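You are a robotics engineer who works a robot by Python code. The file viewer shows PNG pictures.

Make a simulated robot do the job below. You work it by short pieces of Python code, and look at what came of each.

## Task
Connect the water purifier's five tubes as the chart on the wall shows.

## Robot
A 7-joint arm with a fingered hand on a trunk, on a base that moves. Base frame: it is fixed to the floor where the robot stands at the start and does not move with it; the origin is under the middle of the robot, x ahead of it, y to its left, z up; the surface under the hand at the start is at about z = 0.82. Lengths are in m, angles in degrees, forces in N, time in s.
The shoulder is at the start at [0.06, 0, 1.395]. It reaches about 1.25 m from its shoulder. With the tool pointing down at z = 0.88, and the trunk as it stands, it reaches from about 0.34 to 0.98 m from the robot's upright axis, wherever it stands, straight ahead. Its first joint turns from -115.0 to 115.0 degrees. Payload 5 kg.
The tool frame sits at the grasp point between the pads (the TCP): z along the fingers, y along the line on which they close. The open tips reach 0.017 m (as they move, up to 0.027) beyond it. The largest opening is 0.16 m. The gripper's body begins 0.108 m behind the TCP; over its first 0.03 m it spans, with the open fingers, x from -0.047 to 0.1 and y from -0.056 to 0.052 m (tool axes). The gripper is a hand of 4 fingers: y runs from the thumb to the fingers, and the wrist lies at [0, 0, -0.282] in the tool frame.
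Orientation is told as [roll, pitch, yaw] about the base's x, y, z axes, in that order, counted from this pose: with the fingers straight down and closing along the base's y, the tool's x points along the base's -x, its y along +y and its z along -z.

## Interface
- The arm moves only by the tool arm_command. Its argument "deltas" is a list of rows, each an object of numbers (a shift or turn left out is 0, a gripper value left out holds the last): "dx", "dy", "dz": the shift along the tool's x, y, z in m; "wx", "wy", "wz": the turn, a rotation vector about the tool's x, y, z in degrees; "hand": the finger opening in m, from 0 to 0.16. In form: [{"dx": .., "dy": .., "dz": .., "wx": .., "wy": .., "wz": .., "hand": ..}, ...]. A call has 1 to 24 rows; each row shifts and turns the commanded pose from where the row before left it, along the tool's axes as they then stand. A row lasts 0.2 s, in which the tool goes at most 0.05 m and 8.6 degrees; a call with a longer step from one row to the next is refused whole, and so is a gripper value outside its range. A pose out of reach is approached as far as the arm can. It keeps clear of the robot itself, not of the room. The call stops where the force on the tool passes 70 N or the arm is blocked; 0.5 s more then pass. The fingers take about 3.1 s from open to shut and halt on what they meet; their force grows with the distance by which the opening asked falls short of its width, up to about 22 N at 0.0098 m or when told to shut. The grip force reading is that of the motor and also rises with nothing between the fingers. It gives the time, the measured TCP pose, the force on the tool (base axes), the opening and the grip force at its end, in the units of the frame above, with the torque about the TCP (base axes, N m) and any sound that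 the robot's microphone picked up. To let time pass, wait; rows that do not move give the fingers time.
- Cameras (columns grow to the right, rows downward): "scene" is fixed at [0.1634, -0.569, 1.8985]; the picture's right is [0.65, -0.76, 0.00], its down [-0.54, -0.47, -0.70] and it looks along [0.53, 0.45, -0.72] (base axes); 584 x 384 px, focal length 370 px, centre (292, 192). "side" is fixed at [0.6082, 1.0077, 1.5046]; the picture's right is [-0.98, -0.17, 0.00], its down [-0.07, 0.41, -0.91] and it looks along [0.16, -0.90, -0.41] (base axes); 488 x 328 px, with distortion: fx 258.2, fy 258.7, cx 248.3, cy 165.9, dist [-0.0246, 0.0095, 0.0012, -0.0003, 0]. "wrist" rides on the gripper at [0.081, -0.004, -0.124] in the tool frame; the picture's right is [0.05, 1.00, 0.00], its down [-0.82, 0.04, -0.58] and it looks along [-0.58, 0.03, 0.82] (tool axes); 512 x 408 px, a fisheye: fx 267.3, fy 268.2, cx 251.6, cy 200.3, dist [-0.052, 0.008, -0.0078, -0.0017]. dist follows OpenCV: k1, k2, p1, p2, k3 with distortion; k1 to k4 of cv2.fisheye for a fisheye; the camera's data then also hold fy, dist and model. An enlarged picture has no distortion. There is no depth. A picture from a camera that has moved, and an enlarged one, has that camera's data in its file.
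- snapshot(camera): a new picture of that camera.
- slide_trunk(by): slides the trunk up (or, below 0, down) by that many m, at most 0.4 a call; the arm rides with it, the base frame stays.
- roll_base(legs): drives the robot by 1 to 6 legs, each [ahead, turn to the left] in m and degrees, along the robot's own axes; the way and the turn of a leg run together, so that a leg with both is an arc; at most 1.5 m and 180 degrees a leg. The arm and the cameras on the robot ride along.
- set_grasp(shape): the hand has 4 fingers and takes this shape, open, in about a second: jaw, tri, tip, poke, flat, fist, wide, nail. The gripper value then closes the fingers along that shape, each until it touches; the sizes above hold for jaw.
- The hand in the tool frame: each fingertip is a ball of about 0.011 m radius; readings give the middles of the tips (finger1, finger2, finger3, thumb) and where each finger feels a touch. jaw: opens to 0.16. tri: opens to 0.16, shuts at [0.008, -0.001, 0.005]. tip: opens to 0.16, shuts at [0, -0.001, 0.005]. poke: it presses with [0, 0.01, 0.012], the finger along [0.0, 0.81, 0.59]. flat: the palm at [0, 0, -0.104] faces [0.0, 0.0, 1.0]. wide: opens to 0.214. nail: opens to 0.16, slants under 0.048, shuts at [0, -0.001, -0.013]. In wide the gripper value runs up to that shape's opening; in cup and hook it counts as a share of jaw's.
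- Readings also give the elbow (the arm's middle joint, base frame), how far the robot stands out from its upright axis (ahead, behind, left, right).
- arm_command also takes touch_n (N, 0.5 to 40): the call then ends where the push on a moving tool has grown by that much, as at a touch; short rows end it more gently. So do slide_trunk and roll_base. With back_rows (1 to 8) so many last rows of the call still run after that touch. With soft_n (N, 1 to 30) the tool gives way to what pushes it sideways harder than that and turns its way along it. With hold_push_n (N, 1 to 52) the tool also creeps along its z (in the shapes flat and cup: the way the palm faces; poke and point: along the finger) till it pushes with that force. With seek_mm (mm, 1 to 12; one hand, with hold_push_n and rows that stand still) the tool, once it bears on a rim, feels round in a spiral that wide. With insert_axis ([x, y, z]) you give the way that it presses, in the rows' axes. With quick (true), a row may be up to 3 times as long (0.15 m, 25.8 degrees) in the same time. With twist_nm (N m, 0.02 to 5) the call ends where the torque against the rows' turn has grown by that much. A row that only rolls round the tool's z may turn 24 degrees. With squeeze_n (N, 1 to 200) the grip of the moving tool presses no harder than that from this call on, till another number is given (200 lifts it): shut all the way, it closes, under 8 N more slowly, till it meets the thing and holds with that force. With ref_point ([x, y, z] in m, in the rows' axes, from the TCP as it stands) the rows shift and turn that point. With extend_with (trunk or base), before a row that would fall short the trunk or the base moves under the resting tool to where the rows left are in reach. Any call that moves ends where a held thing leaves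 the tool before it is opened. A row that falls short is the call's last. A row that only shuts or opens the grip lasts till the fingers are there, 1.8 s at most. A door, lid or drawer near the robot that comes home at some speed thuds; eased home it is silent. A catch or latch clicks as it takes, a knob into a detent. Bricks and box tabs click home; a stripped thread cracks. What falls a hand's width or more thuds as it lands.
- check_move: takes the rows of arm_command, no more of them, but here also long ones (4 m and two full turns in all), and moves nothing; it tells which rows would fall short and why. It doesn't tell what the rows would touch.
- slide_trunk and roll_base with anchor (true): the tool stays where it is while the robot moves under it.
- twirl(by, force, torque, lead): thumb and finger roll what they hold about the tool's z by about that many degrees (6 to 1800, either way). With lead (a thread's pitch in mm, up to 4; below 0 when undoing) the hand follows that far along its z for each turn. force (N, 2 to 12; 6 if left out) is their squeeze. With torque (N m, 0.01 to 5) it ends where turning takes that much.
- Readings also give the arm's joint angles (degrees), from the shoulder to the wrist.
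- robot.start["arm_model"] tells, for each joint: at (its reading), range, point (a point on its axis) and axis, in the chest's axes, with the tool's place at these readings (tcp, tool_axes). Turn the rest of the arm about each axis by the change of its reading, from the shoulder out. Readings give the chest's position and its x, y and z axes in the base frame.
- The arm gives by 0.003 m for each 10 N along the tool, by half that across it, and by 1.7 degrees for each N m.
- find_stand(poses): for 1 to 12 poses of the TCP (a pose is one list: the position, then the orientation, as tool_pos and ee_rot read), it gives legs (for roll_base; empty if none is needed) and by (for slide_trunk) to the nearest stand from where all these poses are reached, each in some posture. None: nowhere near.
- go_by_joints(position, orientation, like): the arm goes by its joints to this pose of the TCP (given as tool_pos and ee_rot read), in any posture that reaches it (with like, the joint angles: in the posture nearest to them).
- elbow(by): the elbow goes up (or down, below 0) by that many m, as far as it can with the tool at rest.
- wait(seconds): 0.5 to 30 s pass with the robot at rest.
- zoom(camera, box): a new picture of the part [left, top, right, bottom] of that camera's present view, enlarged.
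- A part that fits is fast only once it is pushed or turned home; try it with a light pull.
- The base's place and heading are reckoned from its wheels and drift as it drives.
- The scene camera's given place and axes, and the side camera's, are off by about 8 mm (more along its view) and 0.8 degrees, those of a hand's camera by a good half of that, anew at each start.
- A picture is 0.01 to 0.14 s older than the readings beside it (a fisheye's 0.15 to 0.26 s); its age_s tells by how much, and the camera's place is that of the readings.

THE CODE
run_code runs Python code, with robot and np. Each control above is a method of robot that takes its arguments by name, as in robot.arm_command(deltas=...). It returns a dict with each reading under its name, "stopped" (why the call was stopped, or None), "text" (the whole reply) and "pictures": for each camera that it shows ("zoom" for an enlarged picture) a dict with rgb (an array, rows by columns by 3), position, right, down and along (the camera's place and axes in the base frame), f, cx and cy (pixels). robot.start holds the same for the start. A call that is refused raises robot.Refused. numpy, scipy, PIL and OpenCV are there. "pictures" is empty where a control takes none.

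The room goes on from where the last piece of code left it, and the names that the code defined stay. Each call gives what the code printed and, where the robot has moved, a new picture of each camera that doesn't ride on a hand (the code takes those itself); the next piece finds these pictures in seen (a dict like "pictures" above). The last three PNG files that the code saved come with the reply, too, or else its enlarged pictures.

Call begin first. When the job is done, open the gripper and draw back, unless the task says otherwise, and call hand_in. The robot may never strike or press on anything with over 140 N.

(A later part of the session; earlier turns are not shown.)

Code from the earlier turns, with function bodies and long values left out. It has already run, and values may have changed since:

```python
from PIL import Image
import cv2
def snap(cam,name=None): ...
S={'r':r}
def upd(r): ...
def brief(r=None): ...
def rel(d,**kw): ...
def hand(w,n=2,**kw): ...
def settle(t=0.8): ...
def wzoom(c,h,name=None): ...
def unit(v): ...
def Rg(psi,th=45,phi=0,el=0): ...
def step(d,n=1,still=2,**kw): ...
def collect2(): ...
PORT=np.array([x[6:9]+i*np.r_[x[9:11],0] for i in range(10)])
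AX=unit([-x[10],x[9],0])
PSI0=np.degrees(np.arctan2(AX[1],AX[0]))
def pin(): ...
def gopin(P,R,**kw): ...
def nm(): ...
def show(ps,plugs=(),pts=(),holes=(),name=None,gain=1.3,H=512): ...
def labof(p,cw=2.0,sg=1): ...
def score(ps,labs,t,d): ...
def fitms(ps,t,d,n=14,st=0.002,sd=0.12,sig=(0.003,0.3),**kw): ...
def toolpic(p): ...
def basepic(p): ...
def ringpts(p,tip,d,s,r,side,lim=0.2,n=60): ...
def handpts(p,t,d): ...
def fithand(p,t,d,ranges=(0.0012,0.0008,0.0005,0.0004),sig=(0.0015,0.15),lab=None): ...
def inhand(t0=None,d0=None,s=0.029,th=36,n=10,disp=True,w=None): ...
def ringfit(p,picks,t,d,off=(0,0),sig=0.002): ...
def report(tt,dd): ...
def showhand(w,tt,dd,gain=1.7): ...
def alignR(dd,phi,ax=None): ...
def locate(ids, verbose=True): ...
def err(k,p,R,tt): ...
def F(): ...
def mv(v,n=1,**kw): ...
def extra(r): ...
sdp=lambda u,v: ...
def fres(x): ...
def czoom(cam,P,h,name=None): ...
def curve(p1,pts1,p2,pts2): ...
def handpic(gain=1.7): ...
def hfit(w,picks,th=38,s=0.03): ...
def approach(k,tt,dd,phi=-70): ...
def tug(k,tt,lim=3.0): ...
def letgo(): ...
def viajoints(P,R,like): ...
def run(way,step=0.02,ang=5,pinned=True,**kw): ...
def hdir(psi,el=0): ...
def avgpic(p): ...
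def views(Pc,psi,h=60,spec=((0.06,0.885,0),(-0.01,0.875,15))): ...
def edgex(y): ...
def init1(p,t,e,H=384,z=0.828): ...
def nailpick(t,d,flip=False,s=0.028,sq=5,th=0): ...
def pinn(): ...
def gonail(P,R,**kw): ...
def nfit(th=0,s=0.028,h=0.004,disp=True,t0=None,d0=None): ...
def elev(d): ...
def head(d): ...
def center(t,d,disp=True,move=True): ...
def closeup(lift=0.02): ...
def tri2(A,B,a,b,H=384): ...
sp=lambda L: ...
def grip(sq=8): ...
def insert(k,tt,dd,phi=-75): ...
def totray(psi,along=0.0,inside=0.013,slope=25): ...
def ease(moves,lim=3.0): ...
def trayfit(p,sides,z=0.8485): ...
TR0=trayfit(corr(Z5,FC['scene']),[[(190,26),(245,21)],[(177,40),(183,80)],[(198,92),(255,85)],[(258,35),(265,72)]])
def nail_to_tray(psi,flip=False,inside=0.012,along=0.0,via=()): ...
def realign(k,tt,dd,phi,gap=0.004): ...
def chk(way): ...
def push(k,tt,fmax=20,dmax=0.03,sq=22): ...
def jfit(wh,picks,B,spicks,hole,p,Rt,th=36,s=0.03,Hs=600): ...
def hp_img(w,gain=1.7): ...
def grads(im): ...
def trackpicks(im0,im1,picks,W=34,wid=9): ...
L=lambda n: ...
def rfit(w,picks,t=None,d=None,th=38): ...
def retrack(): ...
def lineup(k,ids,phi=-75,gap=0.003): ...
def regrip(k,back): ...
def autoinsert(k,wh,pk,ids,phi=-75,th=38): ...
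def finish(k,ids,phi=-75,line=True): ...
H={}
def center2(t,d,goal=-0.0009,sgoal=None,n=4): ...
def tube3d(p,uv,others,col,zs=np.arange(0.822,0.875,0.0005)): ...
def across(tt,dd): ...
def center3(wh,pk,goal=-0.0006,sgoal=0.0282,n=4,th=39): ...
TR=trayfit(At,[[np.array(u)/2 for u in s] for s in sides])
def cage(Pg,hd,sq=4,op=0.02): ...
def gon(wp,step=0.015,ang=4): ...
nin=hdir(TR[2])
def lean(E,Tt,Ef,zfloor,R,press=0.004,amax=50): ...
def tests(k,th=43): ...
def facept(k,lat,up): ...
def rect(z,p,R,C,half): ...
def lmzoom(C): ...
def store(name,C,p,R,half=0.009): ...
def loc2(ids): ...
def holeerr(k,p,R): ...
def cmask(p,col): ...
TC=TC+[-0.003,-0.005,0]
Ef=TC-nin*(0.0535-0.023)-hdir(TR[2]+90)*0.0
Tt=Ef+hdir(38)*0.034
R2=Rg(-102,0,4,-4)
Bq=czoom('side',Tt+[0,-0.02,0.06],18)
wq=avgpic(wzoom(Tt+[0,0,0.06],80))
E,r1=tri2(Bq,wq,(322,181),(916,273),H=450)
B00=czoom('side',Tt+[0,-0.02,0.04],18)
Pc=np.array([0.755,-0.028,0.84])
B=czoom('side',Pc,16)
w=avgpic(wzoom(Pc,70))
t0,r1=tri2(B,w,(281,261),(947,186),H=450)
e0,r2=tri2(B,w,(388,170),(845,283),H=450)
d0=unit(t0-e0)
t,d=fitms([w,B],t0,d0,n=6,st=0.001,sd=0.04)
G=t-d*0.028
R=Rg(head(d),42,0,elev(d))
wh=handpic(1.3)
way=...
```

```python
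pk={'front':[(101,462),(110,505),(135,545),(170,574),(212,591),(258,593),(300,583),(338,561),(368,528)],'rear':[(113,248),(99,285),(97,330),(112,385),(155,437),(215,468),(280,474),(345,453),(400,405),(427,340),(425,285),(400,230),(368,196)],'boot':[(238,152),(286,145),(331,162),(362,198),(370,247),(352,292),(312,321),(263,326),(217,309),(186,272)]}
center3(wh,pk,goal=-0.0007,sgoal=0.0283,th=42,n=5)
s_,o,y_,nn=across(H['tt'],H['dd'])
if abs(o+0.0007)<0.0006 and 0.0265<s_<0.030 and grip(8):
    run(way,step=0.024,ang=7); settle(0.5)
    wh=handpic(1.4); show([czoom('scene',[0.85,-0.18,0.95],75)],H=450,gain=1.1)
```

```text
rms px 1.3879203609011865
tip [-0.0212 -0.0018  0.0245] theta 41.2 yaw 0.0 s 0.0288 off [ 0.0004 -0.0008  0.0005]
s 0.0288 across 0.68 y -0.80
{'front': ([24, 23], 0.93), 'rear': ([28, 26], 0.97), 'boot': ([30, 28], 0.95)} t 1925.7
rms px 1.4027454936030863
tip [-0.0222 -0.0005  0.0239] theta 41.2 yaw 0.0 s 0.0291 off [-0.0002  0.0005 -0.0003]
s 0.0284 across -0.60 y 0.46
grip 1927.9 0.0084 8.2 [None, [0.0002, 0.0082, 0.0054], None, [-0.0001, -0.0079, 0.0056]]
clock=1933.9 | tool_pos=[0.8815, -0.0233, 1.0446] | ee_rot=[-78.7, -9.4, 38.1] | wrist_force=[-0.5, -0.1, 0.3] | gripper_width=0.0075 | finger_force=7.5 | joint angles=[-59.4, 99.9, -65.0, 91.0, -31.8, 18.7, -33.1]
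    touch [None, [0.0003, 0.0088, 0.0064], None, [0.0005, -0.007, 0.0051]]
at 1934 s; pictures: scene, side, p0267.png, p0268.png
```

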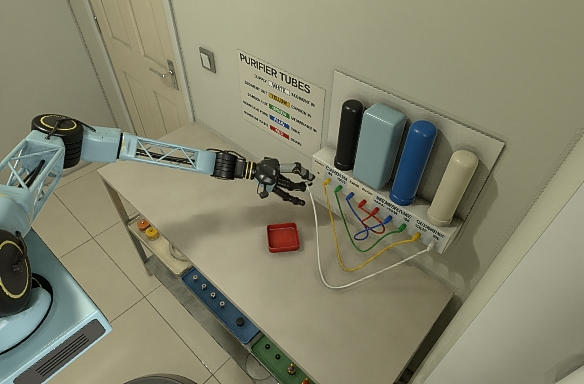

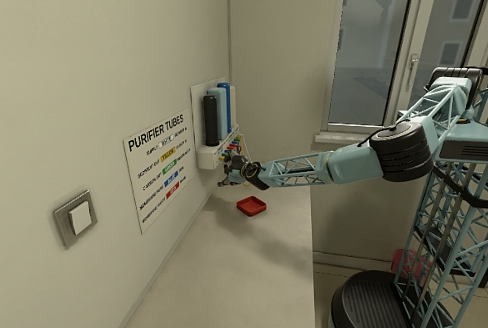

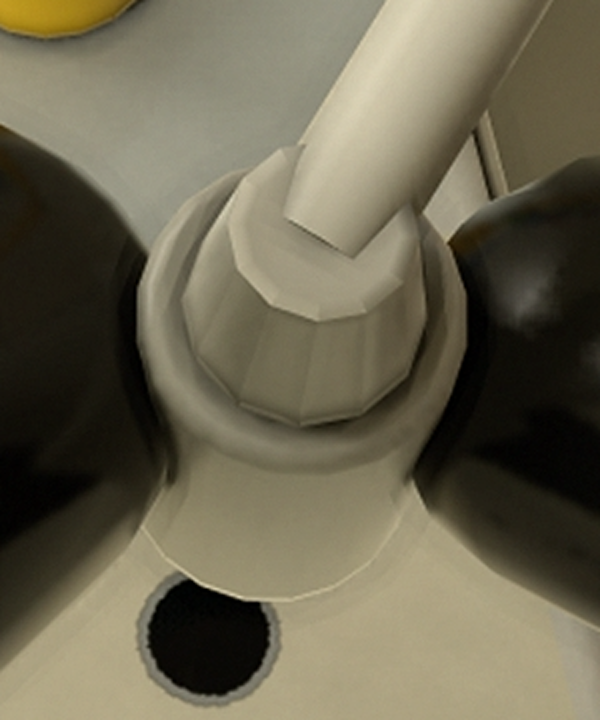

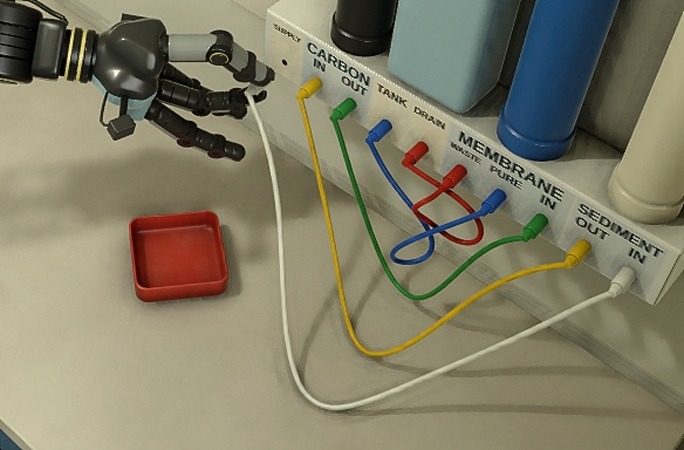

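```python
pk={'front':[(145,527),(165,558),(200,584),(240,598),(283,601),(326,589),(365,566),(395,532)],'rear':[(243,168),(208,181),(172,215),(145,262),(137,315),(148,372),(200,437),(255,466),(320,472),(385,452),(440,402),(467,332),(461,270),(435,227)],'boot':[(303,145),(282,150),(244,177),(228,221),(237,268),(270,305),(316,320),(363,315),(402,286),(419,243)]}
ok=autoinsert(0,wh,pk,['in1','cornerL'],-75,th=40); print(ok); brief()
show([H['last'],czoom('side',PORT[0]-AX*0.015,16),czoom('scene',PORT[0]-AX*0.05,35)],H=384,gain=1.1)
```

```text
rms px 1.6831654440598114
tip [-0.0216 -0.0009  0.0241] theta 40.1 yaw -1.4 s 0.0289 off [0.0004 0.0008 0.0005]
{'front': ([0, 0], 0.81), 'rear': ([0, 0], 0.95), 'boot': ([0, 0], 0.88)} t 1936.1
rms px 1.6848779642950351
tip [-0.0217 -0.0009  0.0242] theta 40.1 yaw -1.4 s 0.0290 off [0.0004 0.0008 0.0005]
marks [0.99, 0.99] 2 corr mm [-0.5  0.3 -0.3]
tip err mm [-2.5  0.5 -1.5] axis err [0.3 0.2] [-0.5  0.3 -0. ]
{'front': ([0, 0], 0.86), 'rear': ([0, 0], 0.93), 'boot': ([0, 0], 0.86)} t 1936.9
rms px 1.6848220842702901
tip [-0.0217 -0.0009  0.0242] theta 40.1 yaw -1.4 s 0.0290 off [0.0004 0.0008 0.0005]
marks [0.98, 0.98] 2 corr mm [ 0.1 -1.4 -0.4]
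tip err mm [-2.6 -0.8 -0.7] axis err [0.3 0.2] [ 0.1 -0.1 -0. ]
cmd -0.6 depth -2.0 [-0.1 -0.5  0.1] 
cmd 1.4 depth 1.8 [-0.3  0.3 -0.4] 
cmd 3.4 depth 2.6 [-0.6 -0.5 -0.4] 
cmd 5.4 depth 3.7 [-2.9 -0.3  0.8] 
cmd 7.4 depth 4.8 [-4.1  0.1 -0.6] 
cmd 9.4 depth 6.8 [-3.8 -0.6 -0.8] 
cmd 11.4 depth 9.0 [-4.5 -0.5 -0.1] 
regrip 0.0068 [ 0.6 -0.4 -0.2] depth 0.008701144753649857
cmd 10.7 depth 10.0 [-3.5  0.1 -0.4] 
cmd 12.7 depth 10.7 [-7.3  0.2  0.3] 
cmd 13.7 depth 12.4 [-9.7  0.1 -0. ] 
cmd 14.7 depth 11.2 [-10.7  -0.    0.6] 
cmd 15.7 depth 11.5 [-12.3   0.6  -0. ] 
cmd 16.7 depth 11.7 [-13.4  -0.1   0.5] 
cmd 17.7 depth 11.9 [-14.5  -0.3   0.1] 
cmd 18.7 depth 16.0 [-11.1  -0.4   0.8] ['heard: snap']
cmd 19.7 depth 15.7 [-12.    0.3   0.7] 
cmd 20.7 depth 15.8 [-14.1   0.7   0.5] 
tug: depth before 15.8, under pull 14.8 [ 6.5 -1.3  0.2] []
relaxed [ 0.9 -1.   1.2]
True
clock=1967.2 | tool_pos=[0.8713, 0.0005, 1.0537] | ee_rot=[-77.5, -8.8, 37.9] | wrist_force=[-0.8, 0.4, 0.0] | gripper_width=0.0317 | finger_force=0.0 | joint angles=[-61.1, 96.9, -63.4, 92.4, -32.6, 19.8, -34.5]
at 1967 s; pictures: scene, side, p0269.png
```

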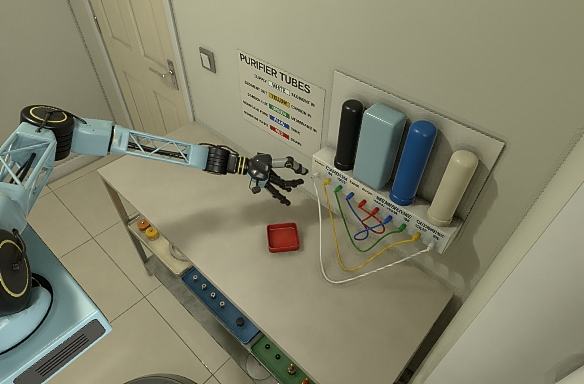

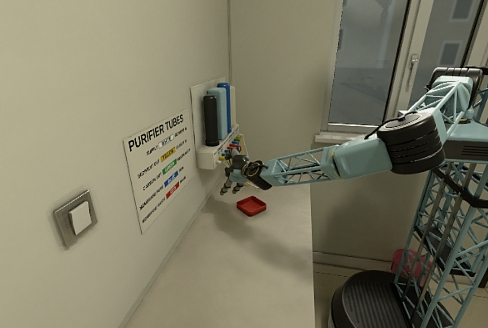

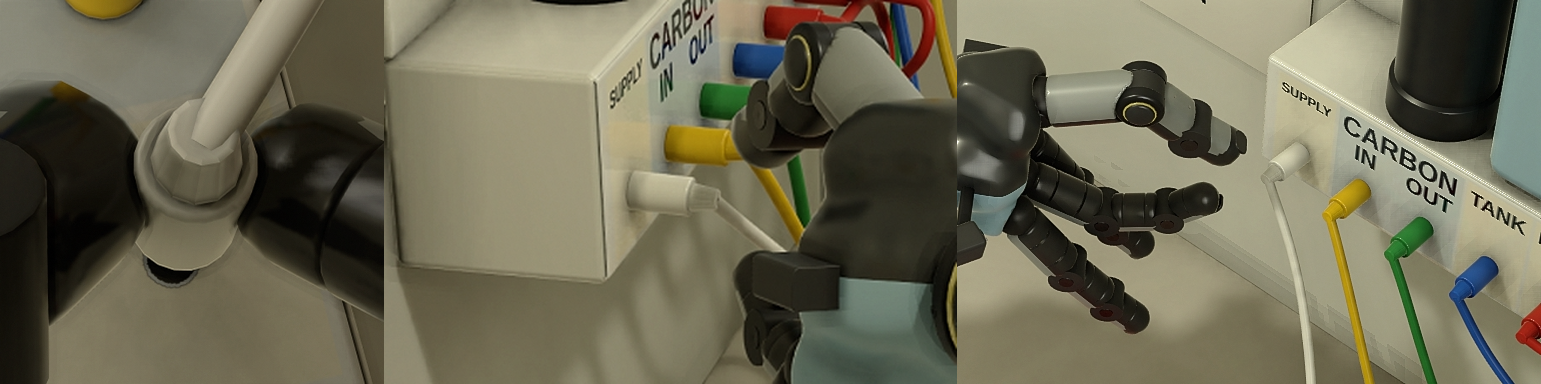

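```python
step([-0.04,0.04,0.01],n=8,touch_n=3); print(np.round(F(),1))
run([(np.array([0.72,0.10,1.10]),Rg(-15,25,-45)),(np.array([0.55,0.22,1.12]),Rg(-40,0,0))],step=0.03)
hand(0.14,3); settle(3.0); brief()
A=czoom('scene',[0.89,-0.24,0.99],72); show([A],H=760,gain=1.1)
B1=czoom('side',PORT[2]-AX*0.02,17); B2=czoom('side',PORT[7]-AX*0.02,12)
show([B1,B2],[(PORT[i]+AX*0.015,AX) for i in range(10)],H=560,gain=1.2)
ch=robot.zoom(camera='scene',box=[225,40,345,150])['pictures']['zoom']; At=czoom('scene',TC+[0,0,0.02],22)
show([ch,At],H=768//1.5,gain=1.0)
```

```text
[-0.3  0.2  0.1]
clock=1975.7 | tool_pos=[0.551, 0.2212, 1.1265] | ee_rot=[0.2, 0.0, -40.2] | wrist_force=[-0.2, 0.1, -0.5] | gripper_width=0.0319 | finger_force=0.0 | joint angles=[-39.9, 32.6, -18.8, 122.7, 22.1, 27.7, -45.6]
clock=1981.4 | tool_pos=[0.5508, 0.2212, 1.1266] | ee_rot=[0.1, 0.1, -40.2] | wrist_force=[0.2, 0.0, -0.7] | mean force=[-0.09, 0.15, 0.05] | gripper_width=0.1396 | finger_force=0.1 | joint angles=[-39.7, 32.6, -18.7, 122.6, 22.2, 27.8, -45.7]
at 1981 s; pictures: scene, side, p0270.png, p0271.png, p0272.png
```

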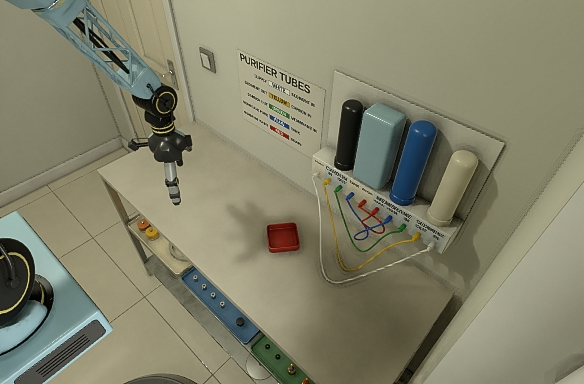

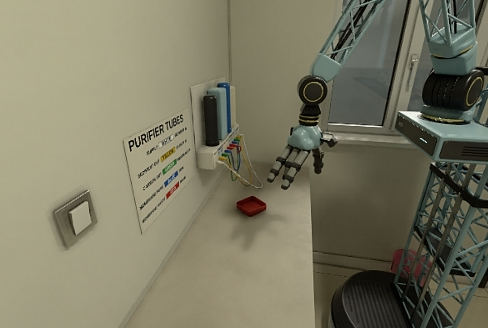

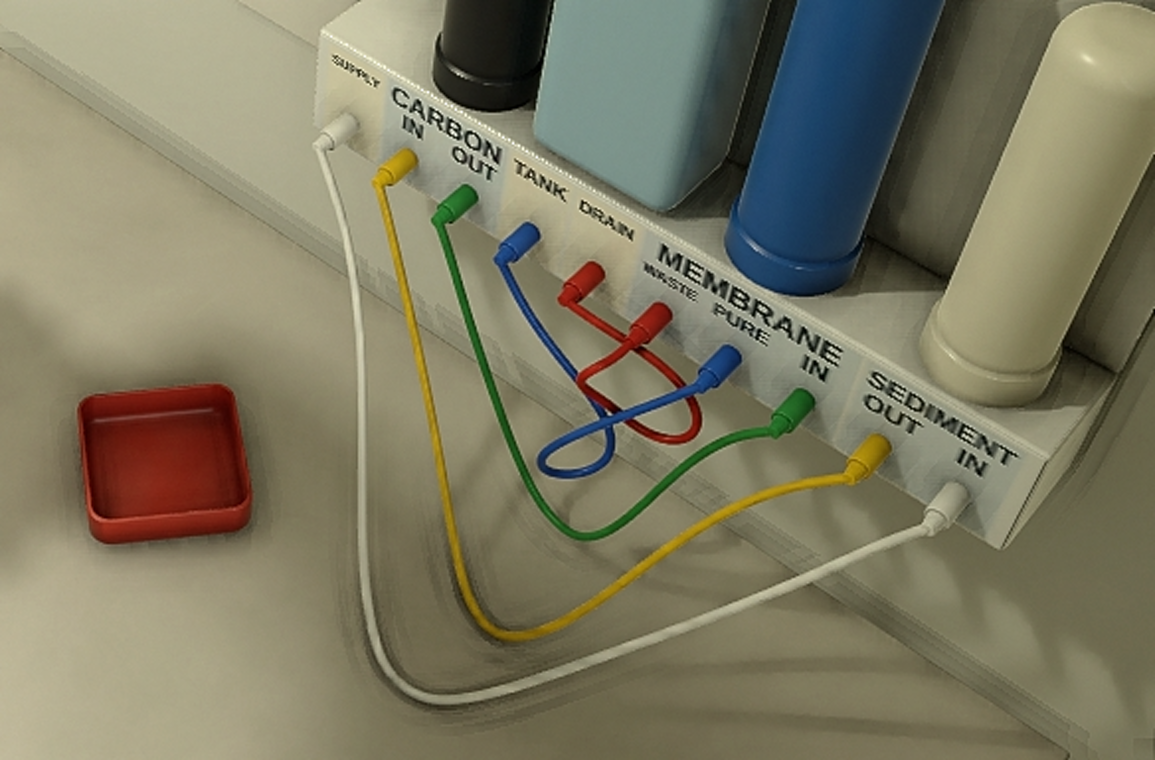

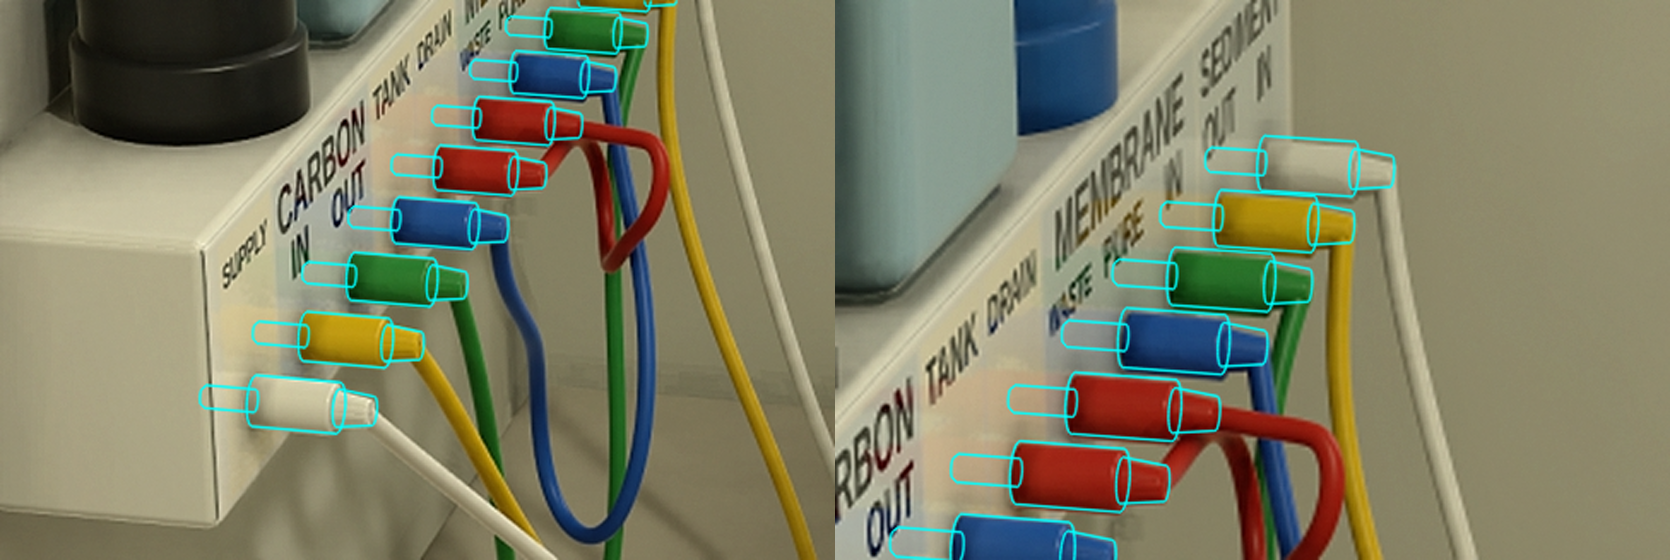

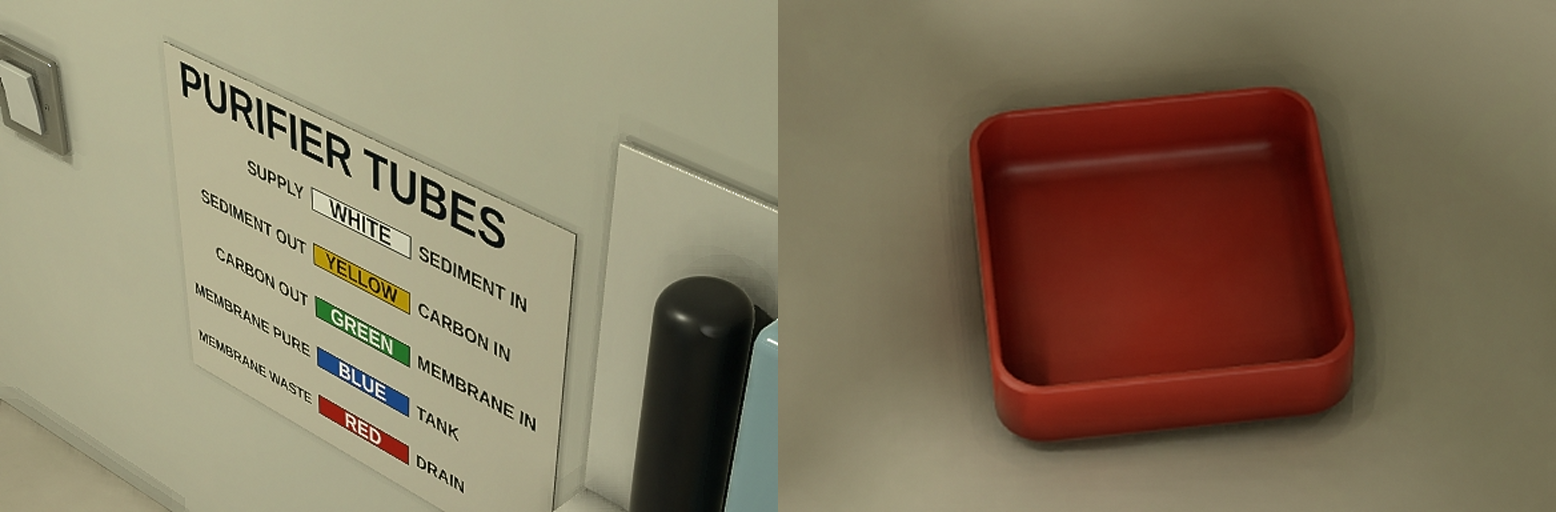

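```python
k=At['rgb'].shape[0]/512
sides=[[(1040,108),(1140,99),(1240,90)],[(976,190),(985,270),(996,345)],[(1070,385),(1190,373),(1290,363)],[(1320,160),(1335,230),(1347,295)]]
TRf=trayfit(At,[[np.array([u[0]-778,u[1]])*k for u in s] for s in sides]); print('tray moved m',np.linalg.norm(TRf[:2]-TR0[:2]),'deg',TRf[2]-TR0[2])
a=np.asarray(robot.start['pictures']['scene']['rgb']).astype(np.uint8); b=np.asarray(snap('scene')['rgb']).astype(np.uint8)
Image.fromarray(cv2.resize(np.hstack([a[190:384,110:340],b[190:384,110:340]]),None,fx=3.2,fy=3.2,interpolation=cv2.INTER_CUBIC)).save(nm())
```

```text
tray [ 0.7631 -0.013  48.8967  0.0537] 0.0005449776638949203
tray moved m 0.013542948176441123 deg -0.7483246930793896
at 1981 s; pictures: p0273.png
```

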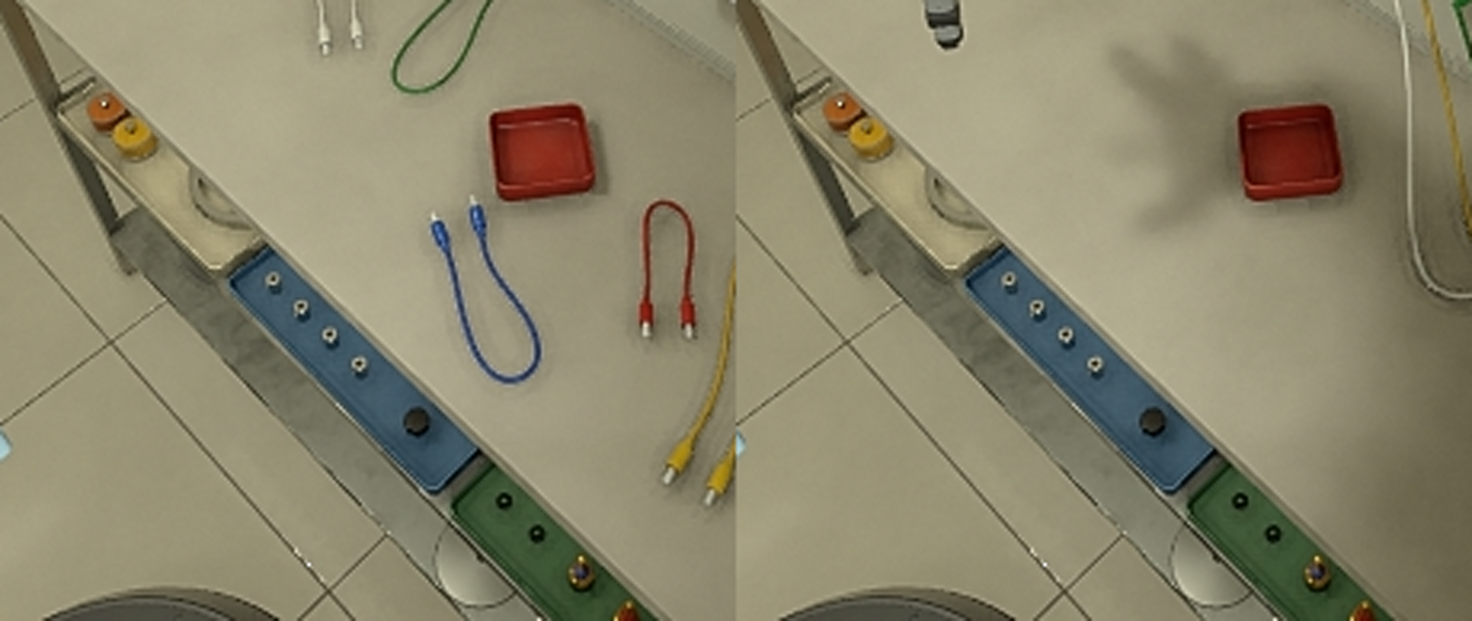

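Request:
hand_in()

```text
Handed in.
```

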